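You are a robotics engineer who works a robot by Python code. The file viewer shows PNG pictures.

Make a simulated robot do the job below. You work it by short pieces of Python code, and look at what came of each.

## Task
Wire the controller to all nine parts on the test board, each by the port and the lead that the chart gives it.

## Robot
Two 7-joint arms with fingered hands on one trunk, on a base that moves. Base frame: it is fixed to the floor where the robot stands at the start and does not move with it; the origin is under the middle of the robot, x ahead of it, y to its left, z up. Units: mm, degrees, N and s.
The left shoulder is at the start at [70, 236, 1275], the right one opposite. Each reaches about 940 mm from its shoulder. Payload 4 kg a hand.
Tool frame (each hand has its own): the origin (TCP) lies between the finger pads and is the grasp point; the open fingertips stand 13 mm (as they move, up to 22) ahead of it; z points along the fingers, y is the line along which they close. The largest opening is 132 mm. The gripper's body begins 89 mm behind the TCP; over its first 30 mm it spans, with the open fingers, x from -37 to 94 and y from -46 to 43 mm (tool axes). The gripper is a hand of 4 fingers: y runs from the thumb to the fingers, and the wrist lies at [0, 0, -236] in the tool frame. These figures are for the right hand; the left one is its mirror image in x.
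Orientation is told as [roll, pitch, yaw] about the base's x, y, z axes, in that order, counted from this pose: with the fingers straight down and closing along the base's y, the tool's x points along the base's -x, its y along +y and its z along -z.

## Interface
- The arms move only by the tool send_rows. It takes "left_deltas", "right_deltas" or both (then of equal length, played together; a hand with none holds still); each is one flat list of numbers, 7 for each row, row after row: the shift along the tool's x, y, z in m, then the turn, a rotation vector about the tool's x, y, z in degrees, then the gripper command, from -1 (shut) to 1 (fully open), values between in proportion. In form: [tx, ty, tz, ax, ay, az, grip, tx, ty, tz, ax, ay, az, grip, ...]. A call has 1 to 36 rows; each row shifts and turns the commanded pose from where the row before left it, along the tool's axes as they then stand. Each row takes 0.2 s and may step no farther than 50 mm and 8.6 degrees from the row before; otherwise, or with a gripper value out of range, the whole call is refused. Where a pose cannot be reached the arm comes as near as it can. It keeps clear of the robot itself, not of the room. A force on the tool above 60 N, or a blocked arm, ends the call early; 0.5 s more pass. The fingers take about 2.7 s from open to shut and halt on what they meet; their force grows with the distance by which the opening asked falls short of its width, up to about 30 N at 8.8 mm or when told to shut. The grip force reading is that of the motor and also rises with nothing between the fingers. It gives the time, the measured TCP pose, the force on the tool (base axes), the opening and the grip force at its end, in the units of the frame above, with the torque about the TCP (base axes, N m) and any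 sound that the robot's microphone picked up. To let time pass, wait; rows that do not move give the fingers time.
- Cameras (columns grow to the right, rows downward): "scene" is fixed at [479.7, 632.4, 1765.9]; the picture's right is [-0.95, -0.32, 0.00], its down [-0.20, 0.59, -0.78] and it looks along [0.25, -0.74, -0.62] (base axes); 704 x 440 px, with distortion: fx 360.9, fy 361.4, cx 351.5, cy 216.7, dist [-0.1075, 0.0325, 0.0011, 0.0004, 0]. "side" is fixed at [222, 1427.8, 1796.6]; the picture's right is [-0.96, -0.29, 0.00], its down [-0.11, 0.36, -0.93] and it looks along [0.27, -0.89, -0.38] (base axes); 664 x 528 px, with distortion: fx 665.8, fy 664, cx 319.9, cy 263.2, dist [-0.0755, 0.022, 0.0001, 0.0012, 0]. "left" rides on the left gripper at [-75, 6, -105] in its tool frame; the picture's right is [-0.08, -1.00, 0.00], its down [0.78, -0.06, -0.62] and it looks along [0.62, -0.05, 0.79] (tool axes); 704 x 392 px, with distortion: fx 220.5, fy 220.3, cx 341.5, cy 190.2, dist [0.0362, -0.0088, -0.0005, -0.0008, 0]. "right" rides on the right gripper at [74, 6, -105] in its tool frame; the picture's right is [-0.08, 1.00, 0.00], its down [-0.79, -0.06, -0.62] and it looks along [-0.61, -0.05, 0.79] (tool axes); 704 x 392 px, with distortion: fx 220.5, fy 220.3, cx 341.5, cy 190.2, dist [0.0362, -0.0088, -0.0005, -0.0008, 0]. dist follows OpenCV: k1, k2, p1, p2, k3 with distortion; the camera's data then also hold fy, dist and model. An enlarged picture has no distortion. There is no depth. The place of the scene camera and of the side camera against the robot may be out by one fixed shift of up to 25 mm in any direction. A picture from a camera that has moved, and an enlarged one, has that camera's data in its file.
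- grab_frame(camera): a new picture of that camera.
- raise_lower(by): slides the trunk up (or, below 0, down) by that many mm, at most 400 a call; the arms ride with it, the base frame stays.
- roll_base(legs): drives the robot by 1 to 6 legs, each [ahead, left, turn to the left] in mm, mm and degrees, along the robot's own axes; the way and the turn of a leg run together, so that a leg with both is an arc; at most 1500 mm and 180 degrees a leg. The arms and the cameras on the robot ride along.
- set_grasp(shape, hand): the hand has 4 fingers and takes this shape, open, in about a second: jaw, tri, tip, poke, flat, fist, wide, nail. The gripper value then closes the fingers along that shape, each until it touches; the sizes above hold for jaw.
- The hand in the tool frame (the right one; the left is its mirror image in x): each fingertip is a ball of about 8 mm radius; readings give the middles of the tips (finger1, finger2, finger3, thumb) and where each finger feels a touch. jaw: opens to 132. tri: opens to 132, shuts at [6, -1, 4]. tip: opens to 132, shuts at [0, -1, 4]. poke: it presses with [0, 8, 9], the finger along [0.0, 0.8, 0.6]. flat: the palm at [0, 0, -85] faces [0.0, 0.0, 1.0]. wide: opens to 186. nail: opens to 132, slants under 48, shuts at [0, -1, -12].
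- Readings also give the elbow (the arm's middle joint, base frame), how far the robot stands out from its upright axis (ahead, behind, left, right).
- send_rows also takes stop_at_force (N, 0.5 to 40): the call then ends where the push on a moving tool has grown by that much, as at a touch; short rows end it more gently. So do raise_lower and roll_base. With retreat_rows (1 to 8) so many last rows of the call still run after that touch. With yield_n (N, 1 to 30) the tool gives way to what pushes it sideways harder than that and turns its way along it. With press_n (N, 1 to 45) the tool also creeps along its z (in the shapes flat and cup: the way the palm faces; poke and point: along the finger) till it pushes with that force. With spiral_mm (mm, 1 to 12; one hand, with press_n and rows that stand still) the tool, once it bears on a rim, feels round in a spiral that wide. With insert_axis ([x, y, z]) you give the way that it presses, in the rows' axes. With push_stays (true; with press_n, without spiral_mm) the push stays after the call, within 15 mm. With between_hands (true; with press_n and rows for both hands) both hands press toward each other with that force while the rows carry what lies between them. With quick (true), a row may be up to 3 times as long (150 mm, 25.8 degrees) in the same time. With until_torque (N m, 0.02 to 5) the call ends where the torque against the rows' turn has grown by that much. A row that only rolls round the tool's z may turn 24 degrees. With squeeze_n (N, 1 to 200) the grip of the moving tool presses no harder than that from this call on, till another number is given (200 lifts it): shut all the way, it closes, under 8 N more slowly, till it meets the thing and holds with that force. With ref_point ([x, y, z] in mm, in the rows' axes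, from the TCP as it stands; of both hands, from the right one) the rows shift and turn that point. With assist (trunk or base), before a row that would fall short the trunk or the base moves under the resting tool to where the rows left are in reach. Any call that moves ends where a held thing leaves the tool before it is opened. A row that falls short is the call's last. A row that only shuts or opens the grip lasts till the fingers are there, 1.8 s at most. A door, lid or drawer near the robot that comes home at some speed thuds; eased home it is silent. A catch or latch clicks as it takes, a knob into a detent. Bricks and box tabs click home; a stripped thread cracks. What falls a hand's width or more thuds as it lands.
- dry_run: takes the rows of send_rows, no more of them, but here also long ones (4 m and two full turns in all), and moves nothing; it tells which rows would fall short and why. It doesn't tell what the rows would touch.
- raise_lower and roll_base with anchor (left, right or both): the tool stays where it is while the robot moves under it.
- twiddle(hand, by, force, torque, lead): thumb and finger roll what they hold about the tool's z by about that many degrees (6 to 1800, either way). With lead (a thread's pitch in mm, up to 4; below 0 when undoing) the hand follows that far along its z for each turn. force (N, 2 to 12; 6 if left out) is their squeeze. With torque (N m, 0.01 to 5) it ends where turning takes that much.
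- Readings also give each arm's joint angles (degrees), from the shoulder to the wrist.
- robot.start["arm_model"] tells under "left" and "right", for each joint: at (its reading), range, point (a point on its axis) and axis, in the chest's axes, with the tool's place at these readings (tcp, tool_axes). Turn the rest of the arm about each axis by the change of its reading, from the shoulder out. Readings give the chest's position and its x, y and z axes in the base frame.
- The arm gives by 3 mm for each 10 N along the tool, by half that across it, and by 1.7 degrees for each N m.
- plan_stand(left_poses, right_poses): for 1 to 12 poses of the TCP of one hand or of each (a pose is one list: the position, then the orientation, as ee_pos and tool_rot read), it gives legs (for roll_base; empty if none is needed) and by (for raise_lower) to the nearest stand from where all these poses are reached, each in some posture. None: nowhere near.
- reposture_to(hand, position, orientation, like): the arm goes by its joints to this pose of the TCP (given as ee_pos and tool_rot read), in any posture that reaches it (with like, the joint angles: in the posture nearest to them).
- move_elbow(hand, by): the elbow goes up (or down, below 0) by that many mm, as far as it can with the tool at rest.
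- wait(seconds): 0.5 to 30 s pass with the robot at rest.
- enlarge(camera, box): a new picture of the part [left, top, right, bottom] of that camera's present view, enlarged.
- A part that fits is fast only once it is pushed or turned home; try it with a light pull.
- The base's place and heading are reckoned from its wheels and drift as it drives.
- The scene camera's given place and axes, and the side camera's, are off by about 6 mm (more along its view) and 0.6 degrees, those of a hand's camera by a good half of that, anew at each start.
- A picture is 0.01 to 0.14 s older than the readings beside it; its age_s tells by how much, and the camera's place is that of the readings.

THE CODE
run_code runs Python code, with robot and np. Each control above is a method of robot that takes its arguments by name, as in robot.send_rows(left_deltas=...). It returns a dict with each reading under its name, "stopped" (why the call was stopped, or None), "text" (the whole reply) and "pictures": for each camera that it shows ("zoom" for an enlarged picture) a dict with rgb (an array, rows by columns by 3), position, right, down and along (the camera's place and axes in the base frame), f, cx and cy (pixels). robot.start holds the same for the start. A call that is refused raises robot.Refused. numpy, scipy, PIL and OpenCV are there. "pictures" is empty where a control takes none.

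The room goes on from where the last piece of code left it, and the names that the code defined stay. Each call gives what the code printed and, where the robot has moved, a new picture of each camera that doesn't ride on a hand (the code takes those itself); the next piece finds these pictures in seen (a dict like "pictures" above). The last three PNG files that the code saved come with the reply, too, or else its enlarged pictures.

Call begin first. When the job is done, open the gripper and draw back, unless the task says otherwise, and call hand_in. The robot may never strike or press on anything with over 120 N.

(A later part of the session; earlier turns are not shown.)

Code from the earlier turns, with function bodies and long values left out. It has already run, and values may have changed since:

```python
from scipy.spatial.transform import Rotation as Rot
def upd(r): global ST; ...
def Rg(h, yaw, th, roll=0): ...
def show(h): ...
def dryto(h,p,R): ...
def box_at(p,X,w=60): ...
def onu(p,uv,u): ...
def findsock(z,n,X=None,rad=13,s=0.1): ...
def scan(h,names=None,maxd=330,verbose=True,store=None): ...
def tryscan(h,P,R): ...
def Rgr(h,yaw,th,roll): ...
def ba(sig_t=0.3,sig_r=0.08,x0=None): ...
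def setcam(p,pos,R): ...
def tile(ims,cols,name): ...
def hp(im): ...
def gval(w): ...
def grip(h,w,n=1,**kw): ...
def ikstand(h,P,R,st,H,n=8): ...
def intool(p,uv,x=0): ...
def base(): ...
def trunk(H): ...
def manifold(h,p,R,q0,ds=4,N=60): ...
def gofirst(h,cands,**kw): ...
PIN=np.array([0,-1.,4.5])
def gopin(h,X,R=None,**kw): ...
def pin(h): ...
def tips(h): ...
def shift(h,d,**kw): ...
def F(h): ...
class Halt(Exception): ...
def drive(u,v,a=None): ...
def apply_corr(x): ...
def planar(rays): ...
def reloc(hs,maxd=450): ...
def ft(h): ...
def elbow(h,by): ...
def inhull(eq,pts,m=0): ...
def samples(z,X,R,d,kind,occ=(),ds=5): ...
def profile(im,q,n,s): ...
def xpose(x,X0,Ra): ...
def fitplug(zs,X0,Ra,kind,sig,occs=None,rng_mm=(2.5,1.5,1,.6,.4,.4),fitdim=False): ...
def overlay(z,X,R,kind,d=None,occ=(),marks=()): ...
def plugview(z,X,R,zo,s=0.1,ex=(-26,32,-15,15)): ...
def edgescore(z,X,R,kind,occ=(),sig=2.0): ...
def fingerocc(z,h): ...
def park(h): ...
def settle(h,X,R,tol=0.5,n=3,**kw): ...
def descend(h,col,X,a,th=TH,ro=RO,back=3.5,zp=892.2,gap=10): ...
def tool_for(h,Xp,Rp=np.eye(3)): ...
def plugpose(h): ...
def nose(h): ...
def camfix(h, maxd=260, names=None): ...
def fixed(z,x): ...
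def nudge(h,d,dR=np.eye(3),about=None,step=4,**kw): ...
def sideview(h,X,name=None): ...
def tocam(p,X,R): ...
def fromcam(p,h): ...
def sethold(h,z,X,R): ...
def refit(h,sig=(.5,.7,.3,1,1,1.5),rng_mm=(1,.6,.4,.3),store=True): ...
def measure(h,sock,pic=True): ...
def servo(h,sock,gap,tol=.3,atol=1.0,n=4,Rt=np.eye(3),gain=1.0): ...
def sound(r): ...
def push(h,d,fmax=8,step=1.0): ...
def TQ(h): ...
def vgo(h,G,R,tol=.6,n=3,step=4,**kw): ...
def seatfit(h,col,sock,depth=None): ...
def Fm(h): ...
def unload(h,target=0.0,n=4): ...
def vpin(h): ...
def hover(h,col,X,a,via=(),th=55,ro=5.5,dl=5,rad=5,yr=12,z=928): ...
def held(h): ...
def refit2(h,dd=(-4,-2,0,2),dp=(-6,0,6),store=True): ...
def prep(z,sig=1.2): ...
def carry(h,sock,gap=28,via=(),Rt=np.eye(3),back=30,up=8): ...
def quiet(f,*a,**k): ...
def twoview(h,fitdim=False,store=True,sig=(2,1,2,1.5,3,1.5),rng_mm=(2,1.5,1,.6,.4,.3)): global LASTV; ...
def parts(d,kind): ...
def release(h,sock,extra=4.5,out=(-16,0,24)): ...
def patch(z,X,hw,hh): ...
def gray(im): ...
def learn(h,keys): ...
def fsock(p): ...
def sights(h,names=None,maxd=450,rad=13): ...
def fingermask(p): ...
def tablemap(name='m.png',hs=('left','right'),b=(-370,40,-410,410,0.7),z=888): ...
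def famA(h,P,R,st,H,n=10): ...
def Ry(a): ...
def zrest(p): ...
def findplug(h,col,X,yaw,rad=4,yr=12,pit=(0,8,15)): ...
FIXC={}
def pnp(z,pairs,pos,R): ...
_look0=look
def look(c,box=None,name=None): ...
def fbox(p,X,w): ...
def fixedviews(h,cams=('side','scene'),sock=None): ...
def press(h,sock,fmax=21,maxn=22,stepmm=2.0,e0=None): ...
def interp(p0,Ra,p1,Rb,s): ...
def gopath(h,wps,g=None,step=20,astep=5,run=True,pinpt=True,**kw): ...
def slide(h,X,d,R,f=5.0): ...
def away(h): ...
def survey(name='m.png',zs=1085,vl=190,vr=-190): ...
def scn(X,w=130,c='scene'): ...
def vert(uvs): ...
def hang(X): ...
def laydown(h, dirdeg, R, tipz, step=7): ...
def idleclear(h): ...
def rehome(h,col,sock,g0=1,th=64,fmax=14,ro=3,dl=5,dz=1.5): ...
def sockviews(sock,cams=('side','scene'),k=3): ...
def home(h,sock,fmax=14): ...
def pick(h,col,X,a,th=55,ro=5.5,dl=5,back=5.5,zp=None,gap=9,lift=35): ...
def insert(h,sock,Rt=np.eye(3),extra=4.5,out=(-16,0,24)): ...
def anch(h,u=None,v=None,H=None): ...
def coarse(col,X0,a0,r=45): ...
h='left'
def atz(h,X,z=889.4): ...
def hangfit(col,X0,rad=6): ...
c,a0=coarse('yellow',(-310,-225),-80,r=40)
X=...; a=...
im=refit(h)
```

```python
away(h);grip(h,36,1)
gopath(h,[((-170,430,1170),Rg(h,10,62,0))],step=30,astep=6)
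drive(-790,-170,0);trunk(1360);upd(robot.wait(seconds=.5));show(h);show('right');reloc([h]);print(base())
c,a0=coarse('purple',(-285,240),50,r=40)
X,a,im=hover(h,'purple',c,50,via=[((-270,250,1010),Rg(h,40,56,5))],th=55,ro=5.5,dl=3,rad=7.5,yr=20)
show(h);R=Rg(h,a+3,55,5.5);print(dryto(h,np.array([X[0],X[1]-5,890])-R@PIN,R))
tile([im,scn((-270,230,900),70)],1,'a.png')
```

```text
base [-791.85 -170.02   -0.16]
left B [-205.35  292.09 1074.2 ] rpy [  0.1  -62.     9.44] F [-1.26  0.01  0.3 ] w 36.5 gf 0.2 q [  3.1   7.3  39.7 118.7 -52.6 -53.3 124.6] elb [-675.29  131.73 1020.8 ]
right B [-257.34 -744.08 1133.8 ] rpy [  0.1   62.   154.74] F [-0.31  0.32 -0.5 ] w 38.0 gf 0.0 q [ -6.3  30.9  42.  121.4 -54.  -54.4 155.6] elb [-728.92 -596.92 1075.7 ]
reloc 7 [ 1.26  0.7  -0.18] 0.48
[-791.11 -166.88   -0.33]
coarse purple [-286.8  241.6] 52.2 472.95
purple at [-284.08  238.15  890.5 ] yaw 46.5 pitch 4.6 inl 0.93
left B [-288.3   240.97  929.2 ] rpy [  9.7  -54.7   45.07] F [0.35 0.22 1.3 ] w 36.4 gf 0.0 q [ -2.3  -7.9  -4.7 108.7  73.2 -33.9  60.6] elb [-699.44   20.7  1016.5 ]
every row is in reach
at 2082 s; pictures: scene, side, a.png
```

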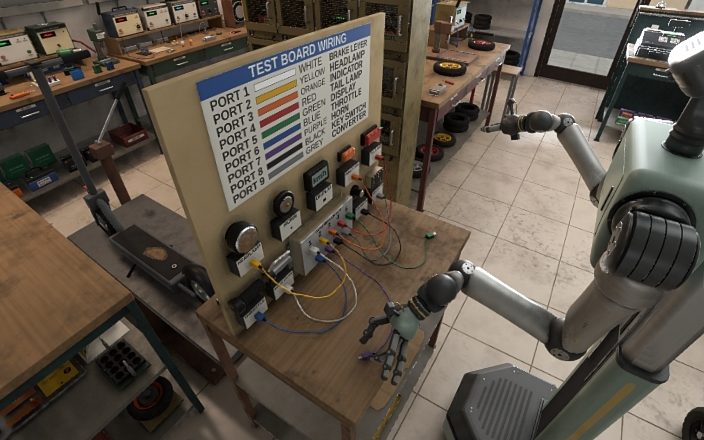

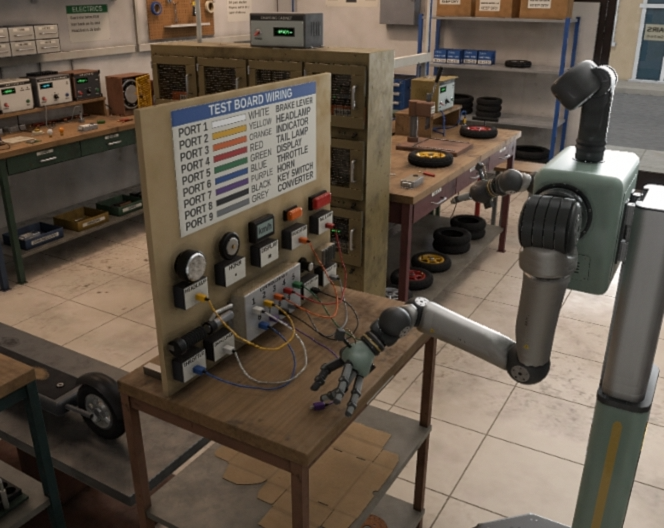

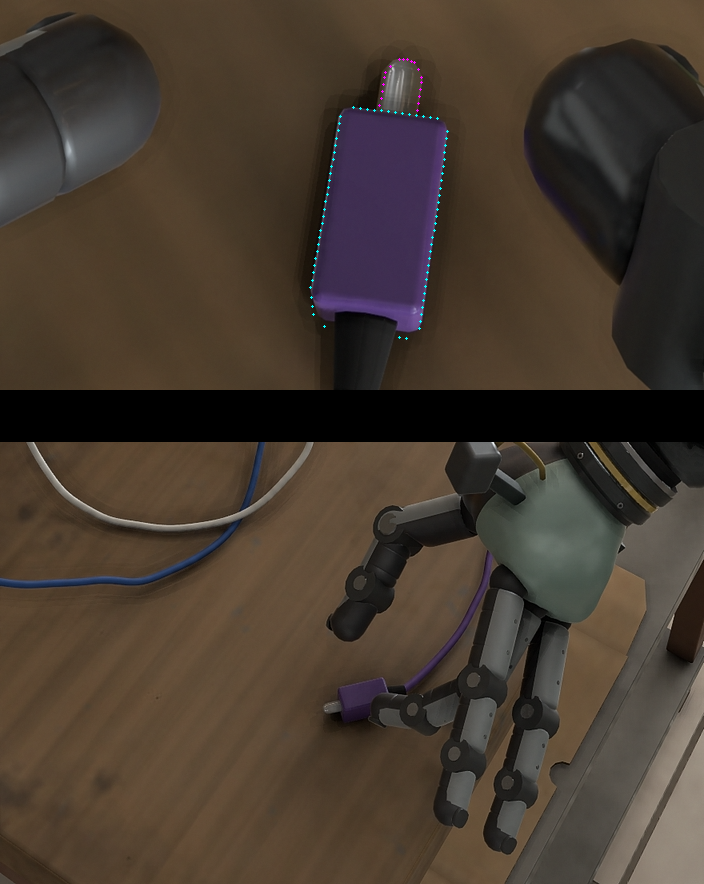

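```python
ims=pick(h,'purple',X,a,th=55,ro=5,dl=3,back=5,zp=892.2)
gopath(h,[((-250,200,1030),Rg(h,25,60,3))],step=14,astep=5)
trunk(1465)
anch(h,-760,-100)
carry(h,'horn',35,via=[((-160,155,1160),Rg(h,4,58,3))])
refit(h,sig=(1,1,1,2,3,2),rng_mm=(1.5,1,.6,.4,.3));im=refit(h);held(h);idleclear(h);camfix(h)
tile([im]+fixedviews(h,sock='horn')+[scn((-100,100,990),130)],2,'a.png')
```

```text
pin err [0.66 0.16 0.84] tips z [929.87 894.65 891.1  892.23] F [ 0.21 -1.3   2.8 ]
purple at [-284.76  239.95  889.81] yaw 47.1 pitch 4.1 inl 0.92
pinch will be [-5.5 -2.   2.8]
(11.0, 11.6) [None, [0.3, 5.7, 3.5], None, [0.3, -7.7, 3.4]]
refit [-0.3  -1.82 -0.02  8.82  0.08  6.46] inl 0.81 106
refit [ 0.02 -0.63 -0.03  9.36 -0.07  1.26] inl 0.83 105
pinch in plug [-5.1  1.5  2.9] lean 60.2 y axis [  5.1 -13.4]
base [-758.12  -96.15   -0.23] H 1459.9000000000003
left B [-253.37  197.49 1132.4 ] rpy [  5.9  -60.    19.77] F [ 0.13 -0.06  0.4 ] w 11.0 gf 10.7 q [-12.7  -5.6 -17.  133.8  64.  -43.4  47.1] elb [-733.87   98.8  1116.3 ]
left B [ -55.39  154.36 1130.  ] rpy [-25.3  -57.1   16.47] F [-0.13  0.06  0.3 ] w 10.2 gf 11.1 q [ 15.3  -7.5  24.8 102.  -41.8 -55.2 111.1] elb [-570.35  107.18 1130.8 ]
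refit [  0.99  -0.36  -0.43 -11.72  -1.94  -6.31] inl 0.97 96
refit [ 0.01  0.01 -0.04 -0.08 -0.18 -0.12] inl 0.95 95
pinch in plug [-6.1  0.5  3.8] lean 57.4 y axis [-1.6 -1.7]
clearance of tips behind the plug front [ 0.1  9.9 25.3 11. ] lateral [ 79.  12.  78. -14.] z [ 21.   3. -18.   5.]
camfix ['horn', 'display', 'hornL', 'hornR', 'displayL', 'displayR'] [-0.34 -0.12  0.15 -0.07 -0.06 -0.01] res 0.07
at 2103 s; pictures: scene, side, a.png
```

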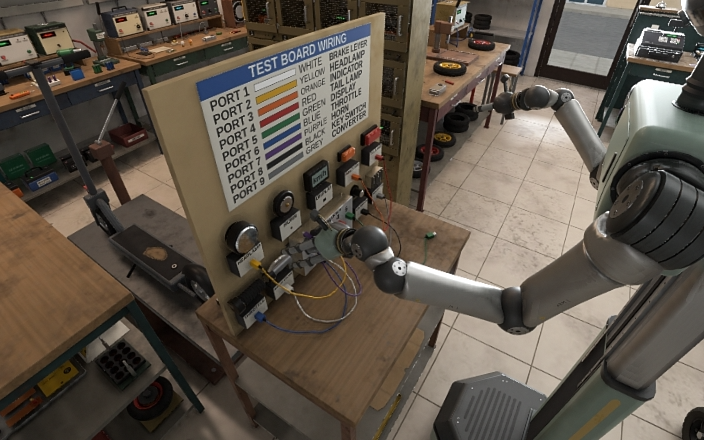

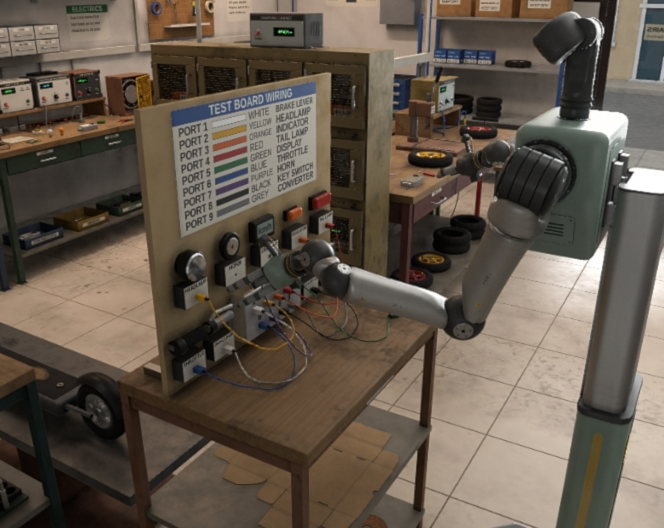

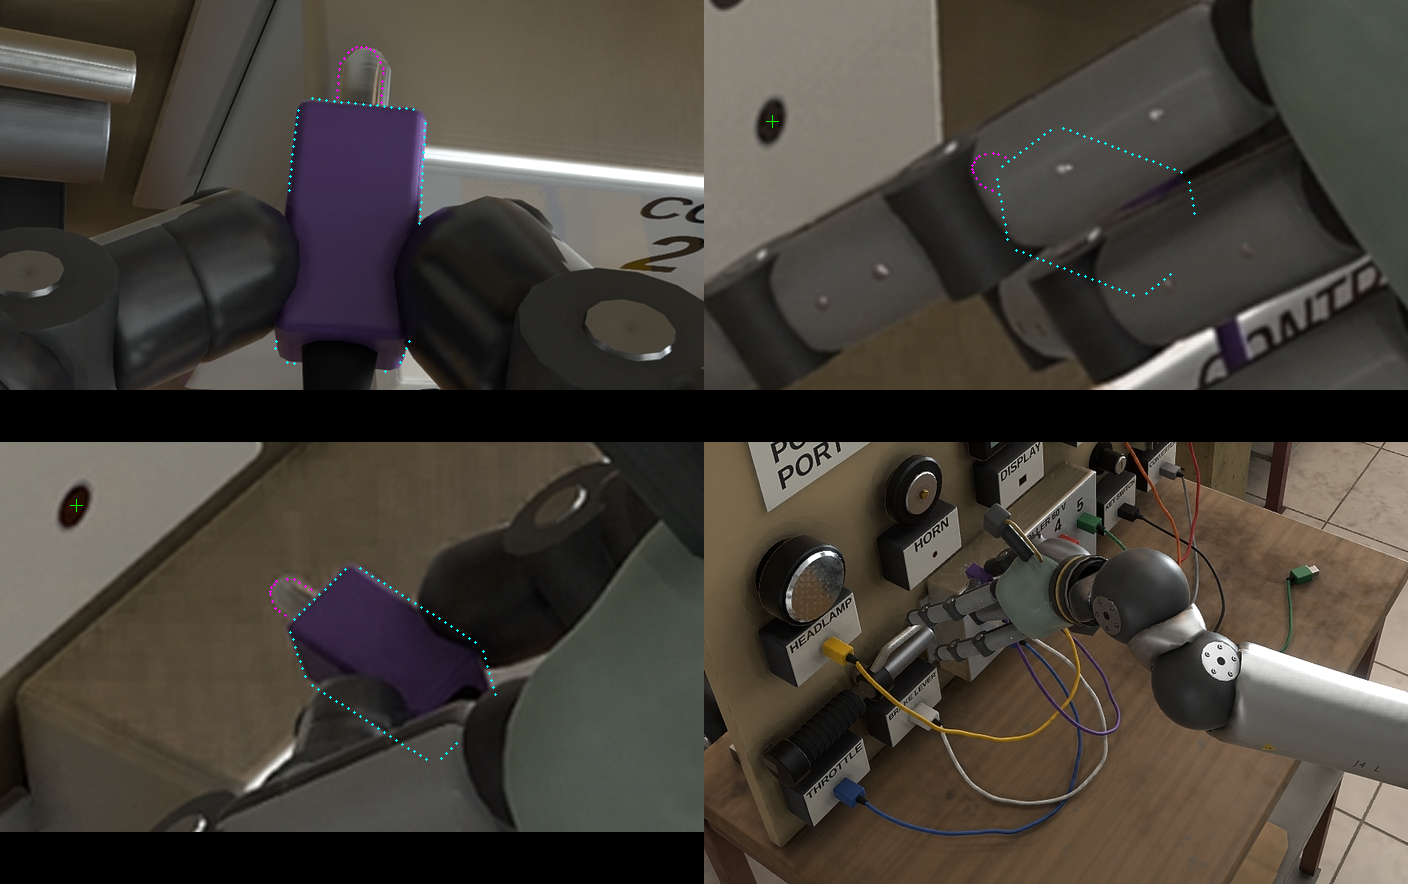

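```python
_,x=quiet(camfix,h);p=fixed(look(h),x);X,R=fromcam(p,h)
z=fixed(look(h,box_at(p,X+R@[5,0,0],64)),x);occ=fingerocc(z,h)
ps=look('scene');zs=look('scene',fbox(ps,X,56))
res=[]
for ro in (-14,-10,-6,-3,0,3,6):
    R1=R@Rot.from_euler('x',ro,degrees=True).as_matrix()
    X2,R2,I=fitplug([z],X,R1,'round',[1,1,1,.3,2,2],[occ],rng_mm=(1,.6,.4,.3))
    s=edgescore(z,X2,R2,'round',occ,1.5);res.append((s,X2,R2));print(ro,round(s,2),round(I['inl'],2),Rot.from_matrix(R2).as_euler('xyz',degrees=True).round(1),(X2+R2@[nose(h),0,0]).round(2))
s,X2,R2=max(res,key=lambda r:r[0]);sethold(h,z,X2,R2);held(h)
tile([overlay(z,X2,R2,'round',occ=occ)]+fixedviews(h,sock='horn'),2,'a.png')
```

```text
-14 5.57 0.98 [-19.1  -3.7  -8.3] [ -24.14  147.64 1126.22]
-10 5.58 0.98 [-19.2  -3.6  -8.4] [ -24.05  147.57 1126.04]
-6 5.39 0.97 [-14.6  -3.2  -6.7] [ -24.25  148.49 1126.38]
-3 5.39 0.99 [-14.6  -3.   -6.7] [ -24.32  148.54 1126.43]
0 5.37 0.97 [-11.7  -2.8  -6.2] [ -24.07  148.7  1126.  ]
3 5.38 0.96 [-11.3  -2.8  -6.2] [ -24.03  148.69 1125.94]
6 5.36 0.96 [-11.4  -2.9  -6.1] [ -24.04  148.7  1125.96]
pinch in plug [-6.4 -0.2  4.4] lean 57.3 y axis [-4.   5.9]
at 2103 s; pictures: a.png
```

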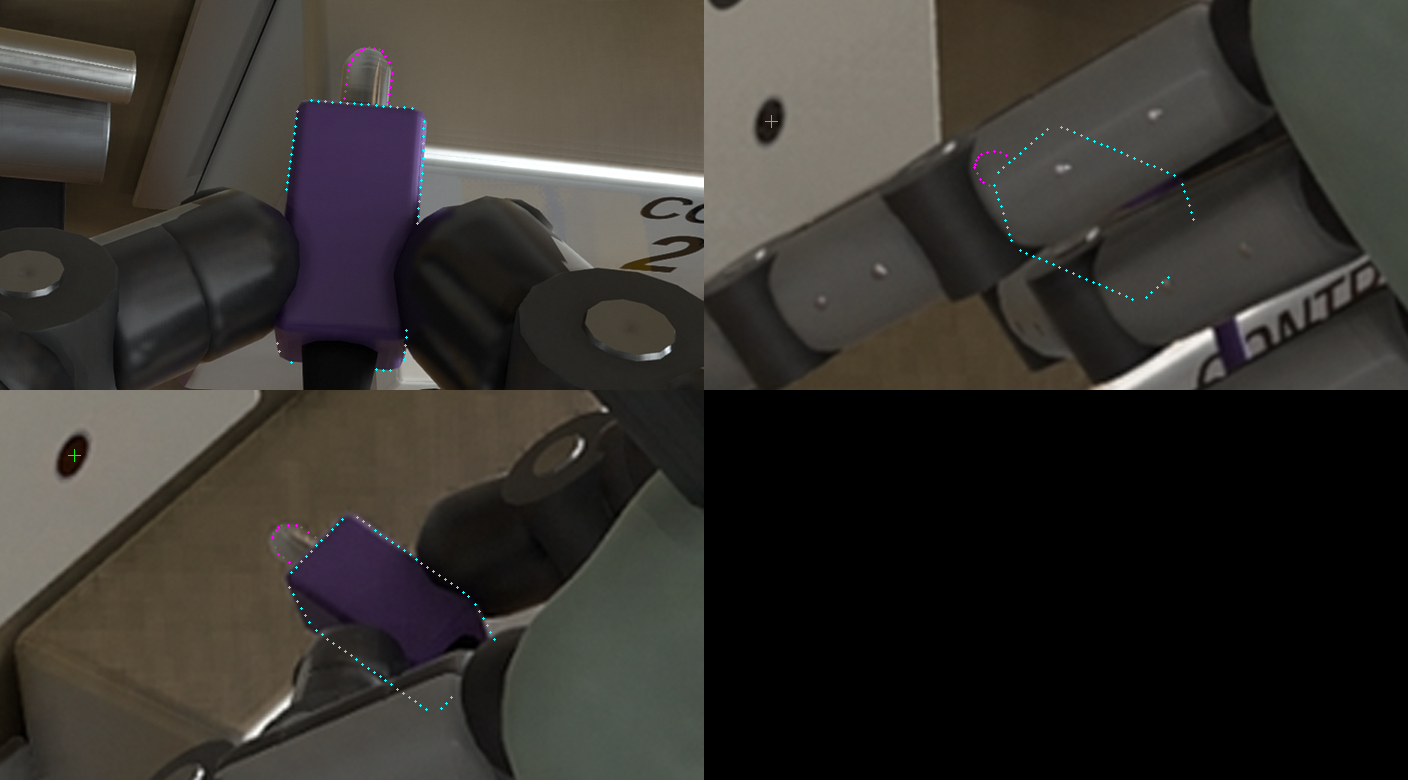

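```python
servo(h,'horn',28,tol=1.2,n=2)
im=refit(h,sig=(.5,.5,.5,.5,1.5,1));held(h);idleclear(h)
tile([im]+fixedviews(h,sock='horn'),2,'a.png')
```

```text
tip [-35.85  -2.44   0.39] rpy [-19.2  -3.6  -8.4] F [-0.1  0.1  0.3] fix [-0.3 -0.1  0.1] 6
 tip [-27.6    0.51   0.3 ] rpy [-0.1 -0.1  0. ] F [-0.3  0.2  0.6] fix [-1.   0.5  0.4] 8
refit [ 0.04 -0.08  0.24 -0.03  0.08  0.32] inl 0.98 97
pinch in plug [-6.4 -0.1  4.1] lean 57.5 y axis [-3.6  5.9]
clearance of tips behind the plug front [ 3.8 11.5 29.2 11.6] lateral [ 77.  12.  80. -14.] z [31.  5. -8.  3.]
at 2105 s; pictures: scene, side, a.png
```

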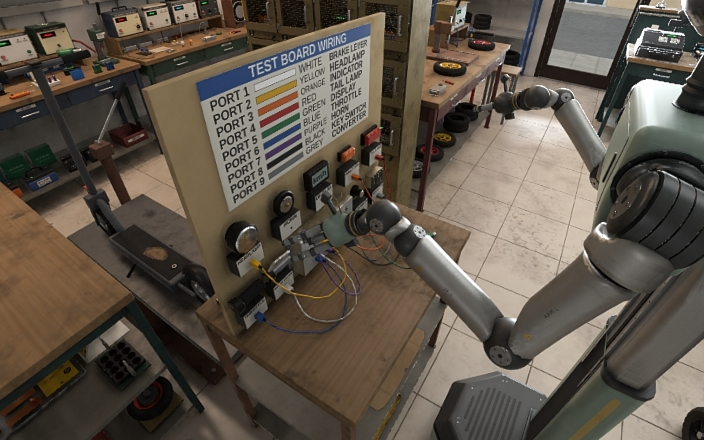

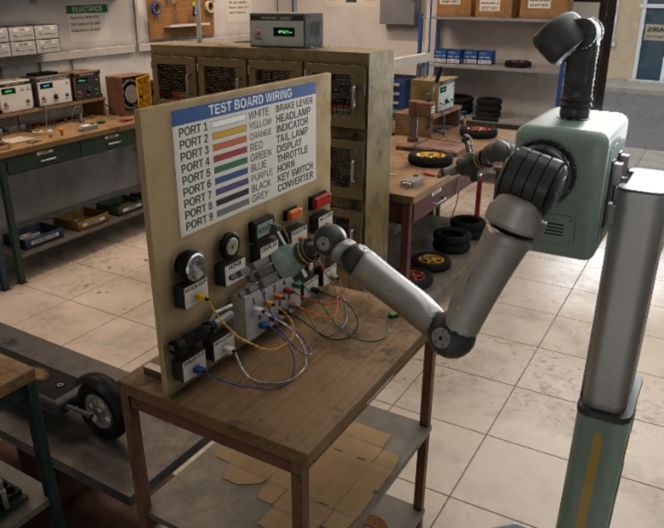

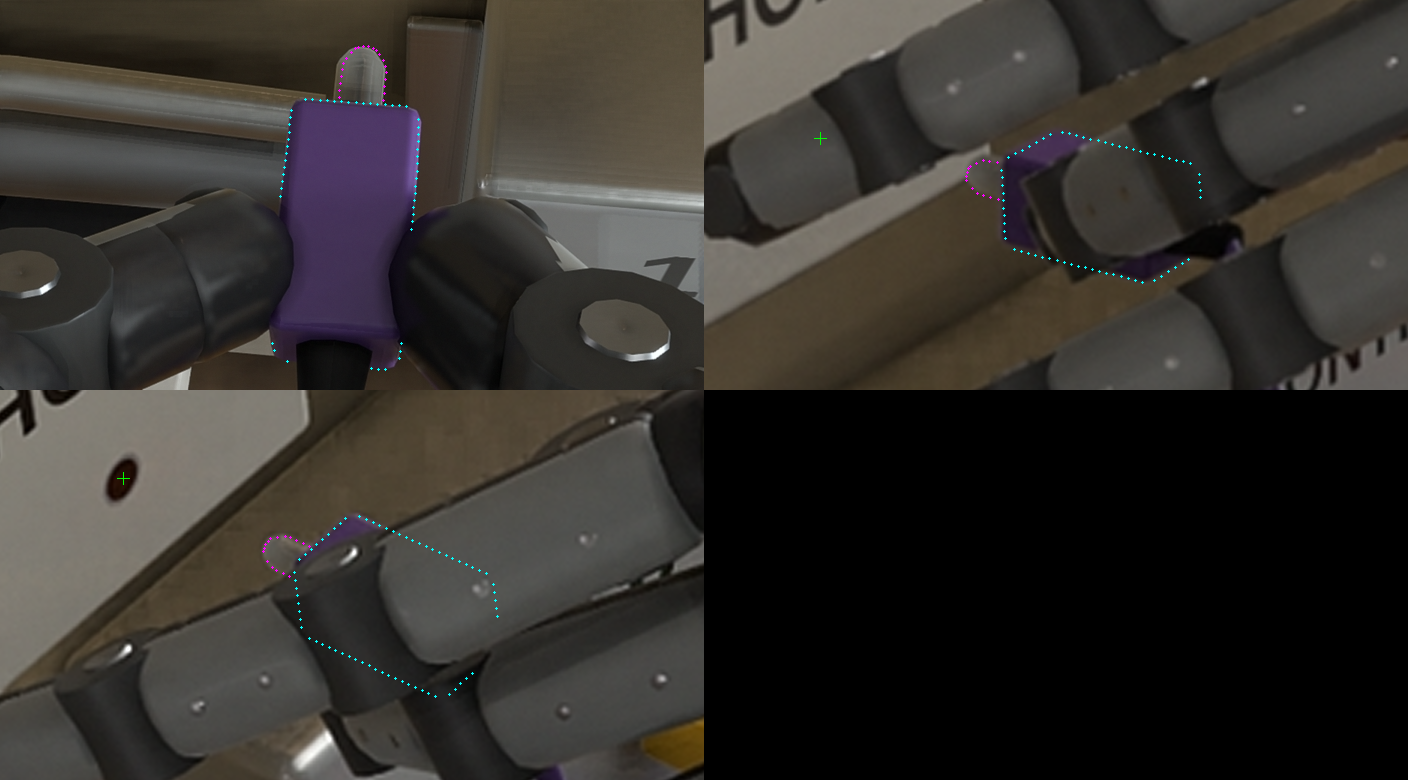

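```python
insert(h,'horn')
```

```text
tip [-27.57   0.56   0.52] rpy [-0.1 -0.   0.3] F [-0.3  0.2  0.6] fix [-1.   0.5  0.4] 8
 tip [-12.13   0.91  -0.1 ] rpy [-0.1 -0.2  0.3] F [-0.  -0.3  0. ] fix [-2.  -0.  -0.1] 7
 tip [-12.14   0.91  -0.1 ] rpy [-0.1 -0.2  0.3] F [-0.  -0.3  0. ] fix [-2. -0. -0.] 7
 tip [-5.09 -0.59  0.36] rpy [-0.1 -0.   0.3] F [-0.9  0.   0.2] fix [-1.   0.1  0.1] 8
 tip [-3.74  0.45  0.2 ] rpy [-0.2 -0.1  0.2] F [ 0.4 -0.2 -0.3] fix [-2.8  0.8  0.1] 5
 0 d -2.7/10 v -0.2 z -0.2 F [0.7 0.4 0. ] Tz -0.01  
 1 d -0.3/10 v 0.4 z 0.1 F [ 0.6  0.1 -0.6] Tz 0.04  
 2 d 1.7/10 v 0.0 z 0.3 F [-0.7 -0.2 -0.7] Tz -0.01  
 3 d 3.5/10 v 0.1 z -0.3 F [-2.1 -0.1  0.2] Tz -0.02  
 4 d 4.3/10 v -0.2 z -0.0 F [-2.9  1.5  0.3] Tz -0.01  
 5 d 5.9/10 v -0.1 z -0.2 F [-6.6 -1.4  0.4] Tz 0.02  
 6 d 6.8/10 v 0.3 z -0.3 F [-8.7 -0.6  0.9] Tz -0.02  
 7 d 7.7/10 v 0.1 z -0.4 F [-10.3  -1.2   1.6] Tz -0.01  
 8 d 11.2/10 v -0.0 z -0.4 F [-8.4 -0.4  0.7] Tz 0.02 ['heard: snap'] 
 pull [ 3.6 -0.2  0.3] depth 9.7
  home d 11.2 [-8.6  0.2  0.9]  
  home d 12.0 [-13.1  -0.5   0.3]  
  home d 12.5 [-15.6   0.9   0.1]  
 open (18.0, 0.0) [-1.  -0.2 -1.2]
 gap purple horn 0.1
SNAP True
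at 2138 s; pictures: scene, side, a.png
```

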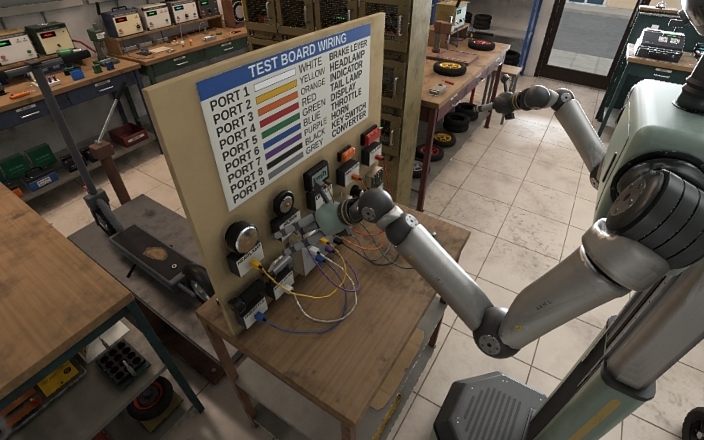

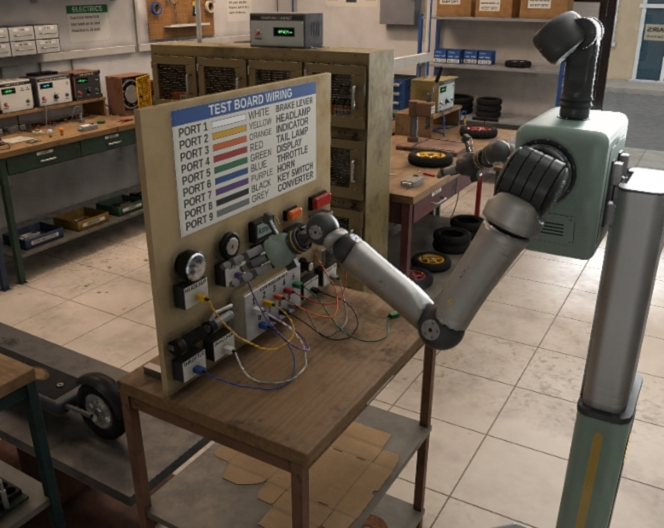

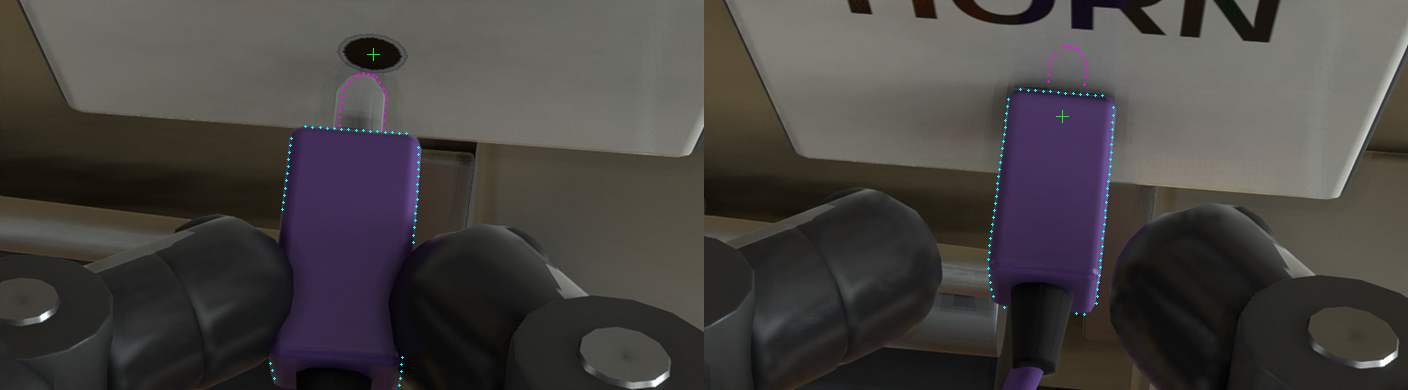

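```python
away(h);grip(h,38,1)
gopath(h,[((-200,150,1190),Rg(h,0,62,0))],step=30,astep=6)
gopath('right',[((-230,-720,1230),Rg('right',-28,62))],step=35,astep=7)
drive(-755,-40,0);trunk(1380);upd(robot.wait(seconds=.5));show(h);show('right');reloc([h]);print(base())
c,a0=coarse('green',(-237,-280),-130,r=40)
X,a,im=hover(h,'green',c,-130,via=[((-260,30,1110),Rg(h,-40,62,2)),((-280,-220,1040),Rg(h,-85,56,5)),((-250,-275,975),Rg(h,-108,54,5))],th=52,ro=5.5,dl=14,rad=7.5,yr=20)
show(h);tile([im,scn((-170,-200,950),90),scn((-170,-200,950),100,'side')],2,'a.png')
```

```text
base [-758.81  -37.32   -0.13]
left B [-204.36  206.46 1112.  ] rpy [ -0.2  -61.9    0.37] F [-0.16 -0.47 -0.6 ] w 38.0 gf 0.0 q [-10.3   1.9   4.8 137.6 -11.6 -64.8 101.2] elb [-717.34  212.77 1030.2 ]
right B [-231.83 -658.7  1151.9 ] rpy [ -0.    61.8  152.07] F [-0.57 -0.5   0.7 ] w 38.0 gf 0.1 q [ -5.7  32.3  45.1 116.9 -53.8 -52.7 153.7] elb [-696.66 -481.37 1097.7 ]
reloc 8 [-1.68  0.55  0.13] 0.12
[-760.4   -38.83    0.  ]
coarse green [-241.1 -273. ] -119.0 339.57
green at [-236.98 -285.02  882.46] yaw -121.9 pitch 7.9 inl 0.92
left B [-236.   -269.99  934.2 ] rpy [   9.2  -51.6 -123.2] F [-0.13 -0.25 -0.2 ] w 38.3 gf 0.0 q [ 64.3 -15.5 -76.4  18.9 -66.   25.9  88.3] elb [-390.15   73.69 1243.6 ]
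at 2152 s; pictures: scene, side, a.png
```

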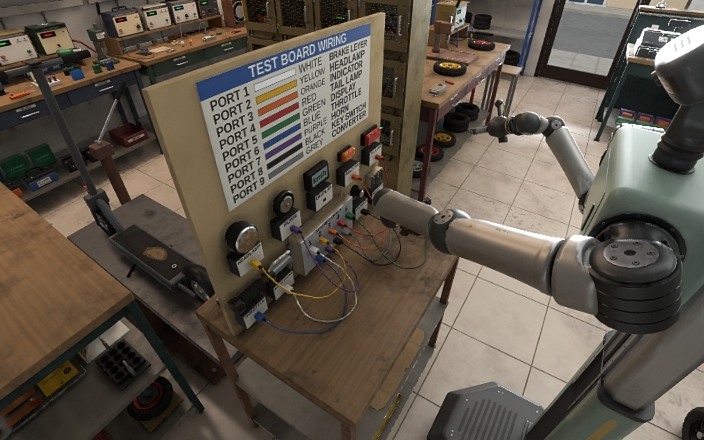

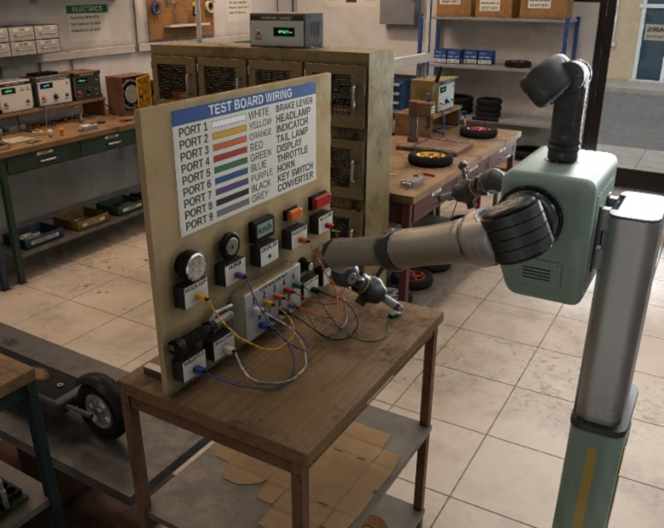

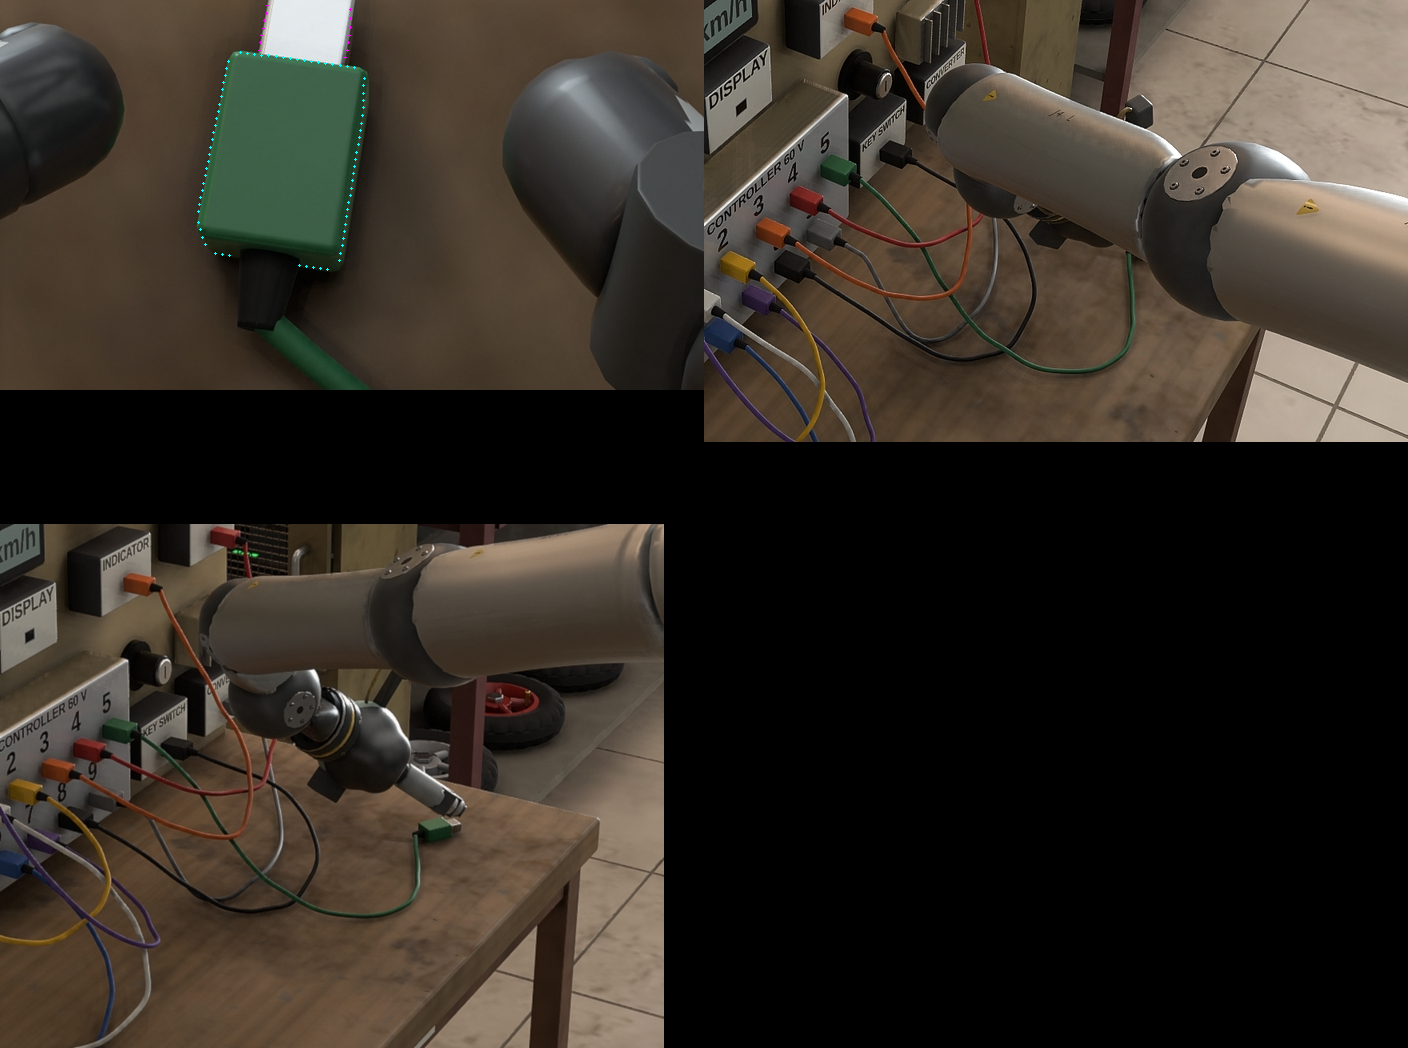

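```python
gopath(h,[((-245,-282,935),Rg(h,-108,52,5.5))],step=10,astep=4)
anch(h,None,-130,1350);upd(robot.wait(seconds=.5));show('right')
X,a,im=hover(h,'green',(-238,-281),-122,th=52,ro=5.5,dl=12,rad=6.25,yr=8);show(h)
R=Rg(h,a+12,52,5.5);print(dryto(h,np.array([X[0],X[1],890])-R@PIN,R))
tile([im,scn((-170,-200,950),100,'side')],1,'a.png')
```

```text
base [-762.89 -129.23   -0.3 ] H 1355.4
left B [-246.02 -277.66  937.6 ] rpy [   8.8  -51.8 -115. ] F [-0.19 -0.38  0.5 ] w 38.3 gf 0.1 q [ 46.    6.8 -46.5  63.4 -75.   -5.3  99.6] elb [-422.36  122.01 1128.8 ]
right B [-232.56 -750.44 1122.  ] rpy [ -0.1  61.9 152.2] F [ 0.42  0.66 -0.8 ] w 38.0 gf 0.1 q [ -6.   31.8  45.2 117.2 -53.3 -52.6 153.1] elb [-695.29 -568.64 1068.8 ]
green at [-236.85 -286.11  881.11] yaw -123.2 pitch -3.0 inl 0.94
left B [-237.83 -278.26  930.6 ] rpy [   9.   -51.3 -117.1] F [ 0.22 -0.35 -0.3 ] w 38.3 gf 0.2 q [ 48.8   5.  -48.2  56.9 -75.5  -3.1  95.5] elb [-411.38  109.9  1139.  ]
every row is in reach
at 2159 s; pictures: scene, side, a.png
```

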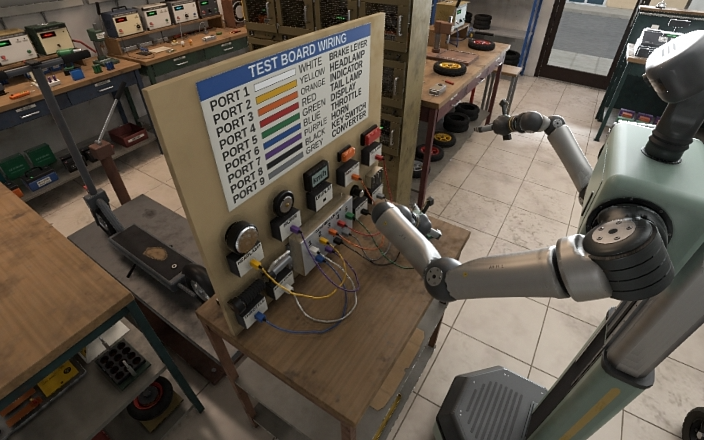

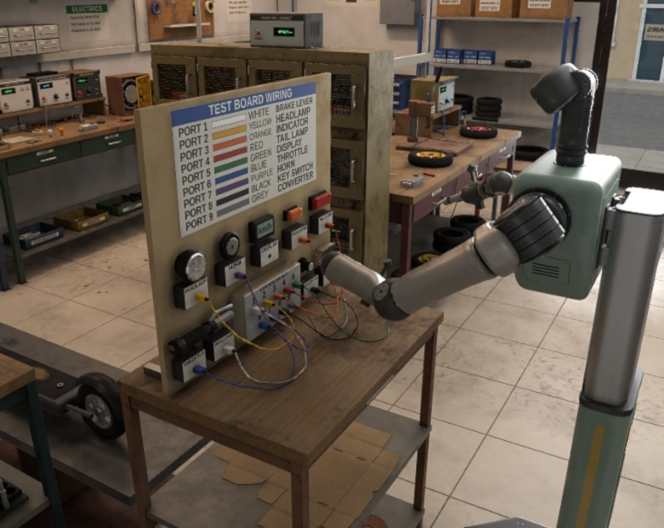

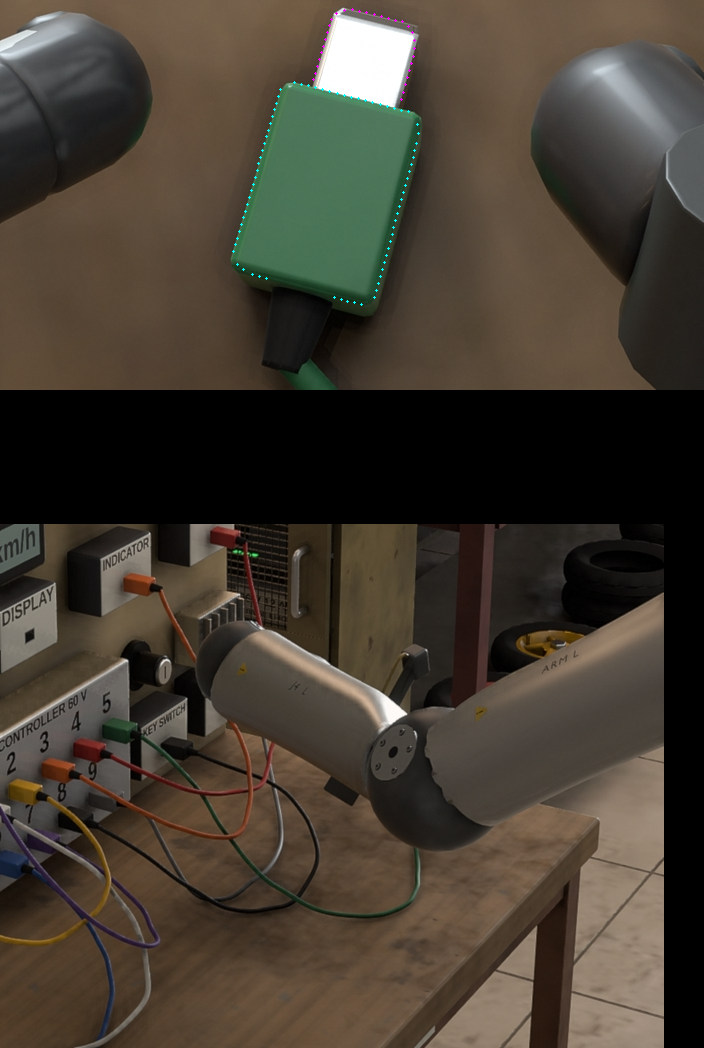

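```python
KEY=[None]
def look(c,box=None,name=None):
    p=_look0(c,box,name)
    if c in FIXC: setcam(p,*FIXC[c])
    if KEY[0]=='green' and box is not None and c in('left','right'):
        f=p['rgb'].astype(np.float32);al=np.clip(((f[...,1]-f[...,0])/(f[...,1]+f[...,0]+10)-.03)/.12,0,1)[...,None]
        p['rgb']=(f*(1-al)+al*np.array([40,170,80.])).astype(np.uint8)
    return p
KEY[0]='green'
X=atz(h,X,889)
X,a,im=findplug(h,'green',X,a,rad=2.5,yr=4,pit=(0,4));tile([im],1,'a.png')
```

```text
green at [-236.64 -284.27  885.96] yaw -122.0 pitch 5.1 inl 0.99
at 2159 s; pictures: a.png
```

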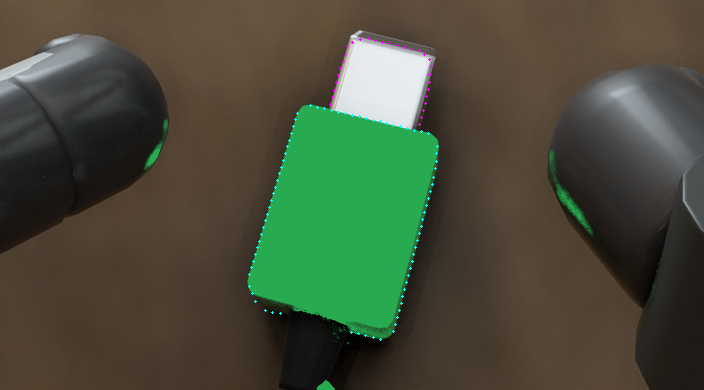

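```python
X=atz(h,X,889);print(X)
ims=pick(h,'green',X,a,th=52,ro=5,dl=10,back=4,zp=892.0,gap=10);show(h);tile(ims+[scn((-170,-200,950),100,'side')],2,'a.png')
```

```text
[-236.6  -283.59  889.  ]
pin err [ 0.3  -1.74  0.35] tips z [929.08 894.75 893.02 891.58] F [-0.01 -1.58  2.3 ]
green at [-235.1  -282.63  887.11] yaw -122.3 pitch 3.7 inl 0.97
pinch will be [-1.4  0.4  5.2]
STOPPED stopped in row 1 (left hand): the force on the tool changed by as much as was asked; the commanded pose now lies on the row's line, as far along as the tool got
green at [-235.01 -284.28  886.78] yaw -122.2 pitch 3.5 inl 0.97
pinch will be [-4.9 -1.6  6.4] [0.1  0.35 2.8 ]
(14.5, 11.2) [None, [-0.4, 9.3, 4.7], None, [-0.1, -11.1, 3.8]]
refit [ 0.07 -0.58  0.07 -0.69 -0.56  3.94] inl 0.98 135
refit [-0.02 -0.    0.01 -0.08 -0.1   0.01] inl 0.97 135
pinch in plug [-4.5 -0.3  6.4] lean 54.2 y axis [-6.8  5.1]
left B [-232.94 -274.88  929.2 ] rpy [   7.9  -51.2 -117.9] F [-0.22 -0.28  0.  ] w 14.5 gf 11.2 q [ 54.5   6.1 -58.4  54.2 -72.2   6.5  97.5] elb [-394.51  111.71 1167.6 ]
at 2169 s; pictures: scene, side, a.png
```

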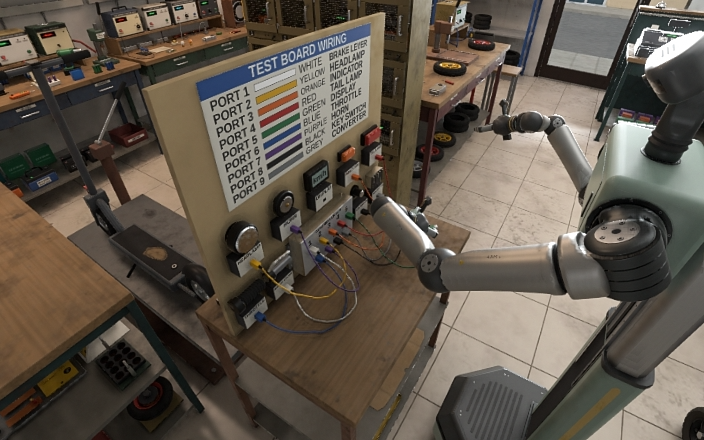

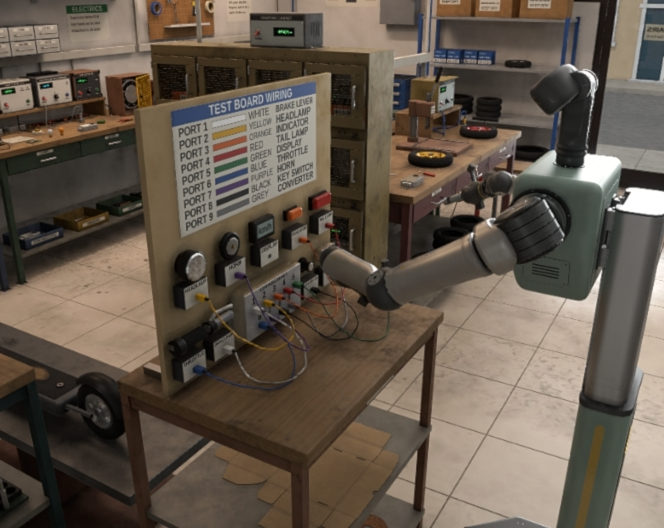

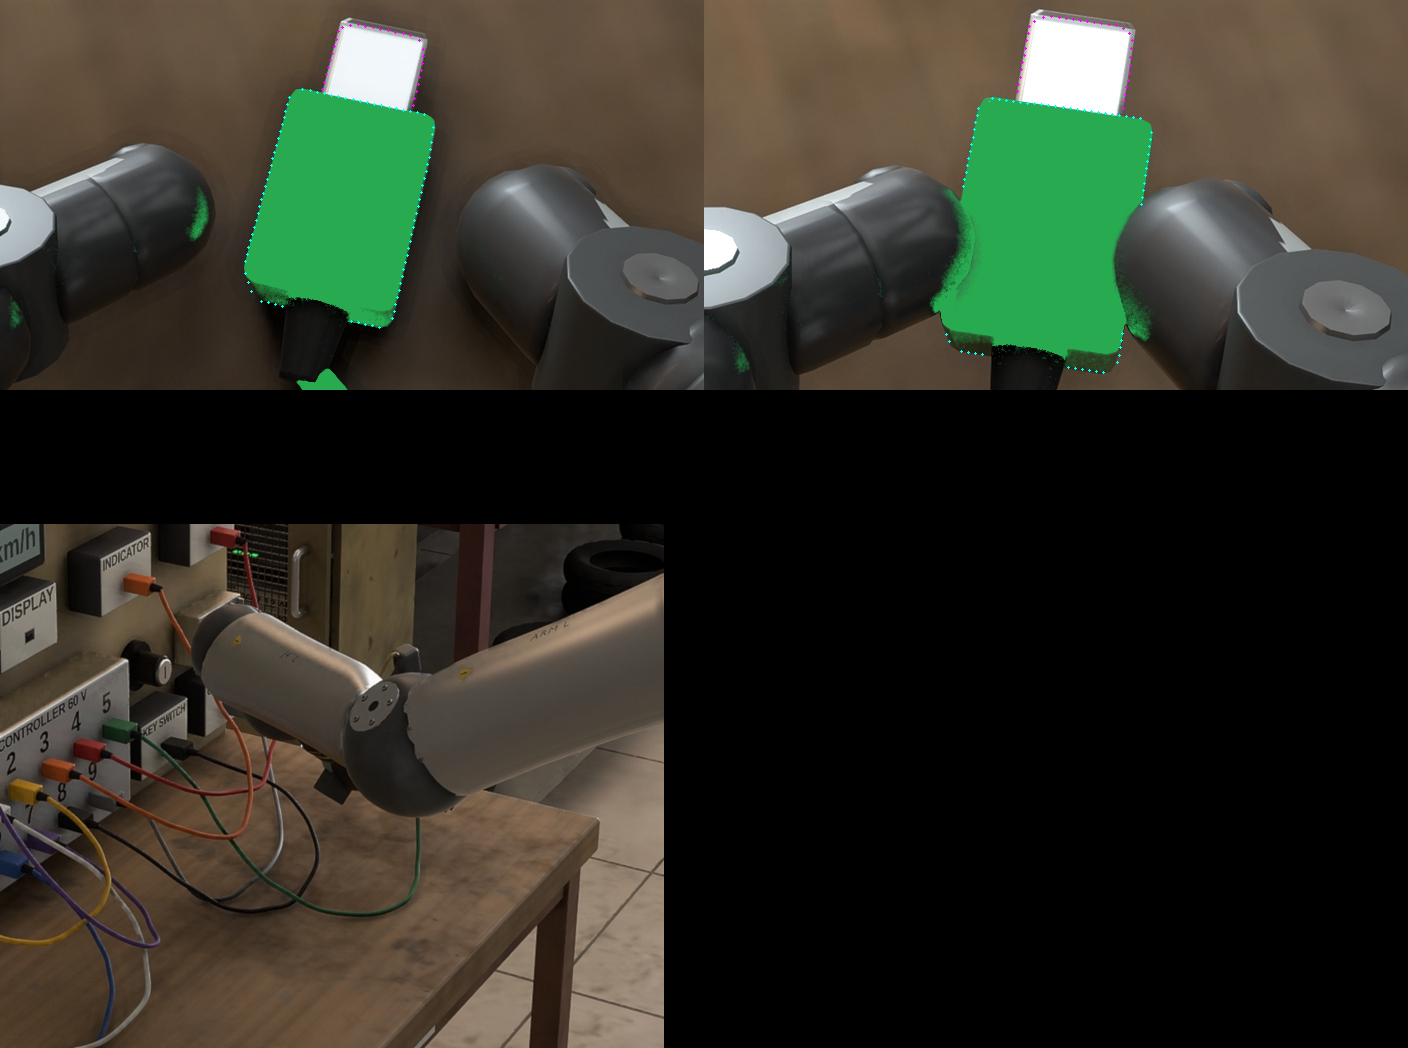

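```python
KEY[0]=None
gopath(h,[((-262,-240,965),Rg(h,-85,54,5)),((-260,-140,1030),Rg(h,-45,58,4))],step=12,astep=4);show(h)
trunk(1460)
carry(h,'display',35,via=[((-210,-40,1150),Rg(h,-10,58,3)),((-150,0,1150),Rg(h,5,56,4))])
refit(h,sig=(1,1,1.5,2,3,2),rng_mm=(1.5,1,.6,.4,.3));im=refit(h);held(h);idleclear(h);camfix(h)
tile([im]+fixedviews(h,sock='display')+[scn((-100,-50,990),130)],2,'a.png')
```

```text
left B [-261.59 -137.83 1032.6 ] rpy [  7.  -57.8 -51.3] F [-0.25 -0.19 -0.9 ] w 14.4 gf 11.4 q [ 12.9  33.4 -36.4 129.6 -35.3 -48.3 140.9] elb [-593.19  280.15 1062.8 ]
left B [ -58.98   -0.29 1136.  ] rpy [  8.6 -54.5  -0.2] F [ 0.51  0.38 -0.4 ] w 14.7 gf 11.4 q [ 21.2  -2.4 -30.4  97.1  58.1 -59.3  62.6] elb [-538.89   72.26 1147.4 ]
refit [ 0.15 -0.21  1.02  1.74 -3.08  0.92] inl 0.97 139
refit [-0.01 -0.    0.01  0.09 -0.    0.04] inl 0.97 139
pinch in plug [-4.3  0.2  5.6] lean 51.2 y axis [-5.5  3.6]
clearance of tips behind the plug front [ 2.8 10.9 32.1  9.6] lateral [ 79.  16.  79. -14.] z [29.  6. -7.  6.]
camfix ['display', 'dp2', 'dp4', 'dp5', 'hornL', 'hornR', 'displayL', 'displayR', 'indicatorL'] [-0.25  2.17 -0.09  0.    0.06 -0.02] res 0.16
at 2179 s; pictures: scene, side, a.png
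```

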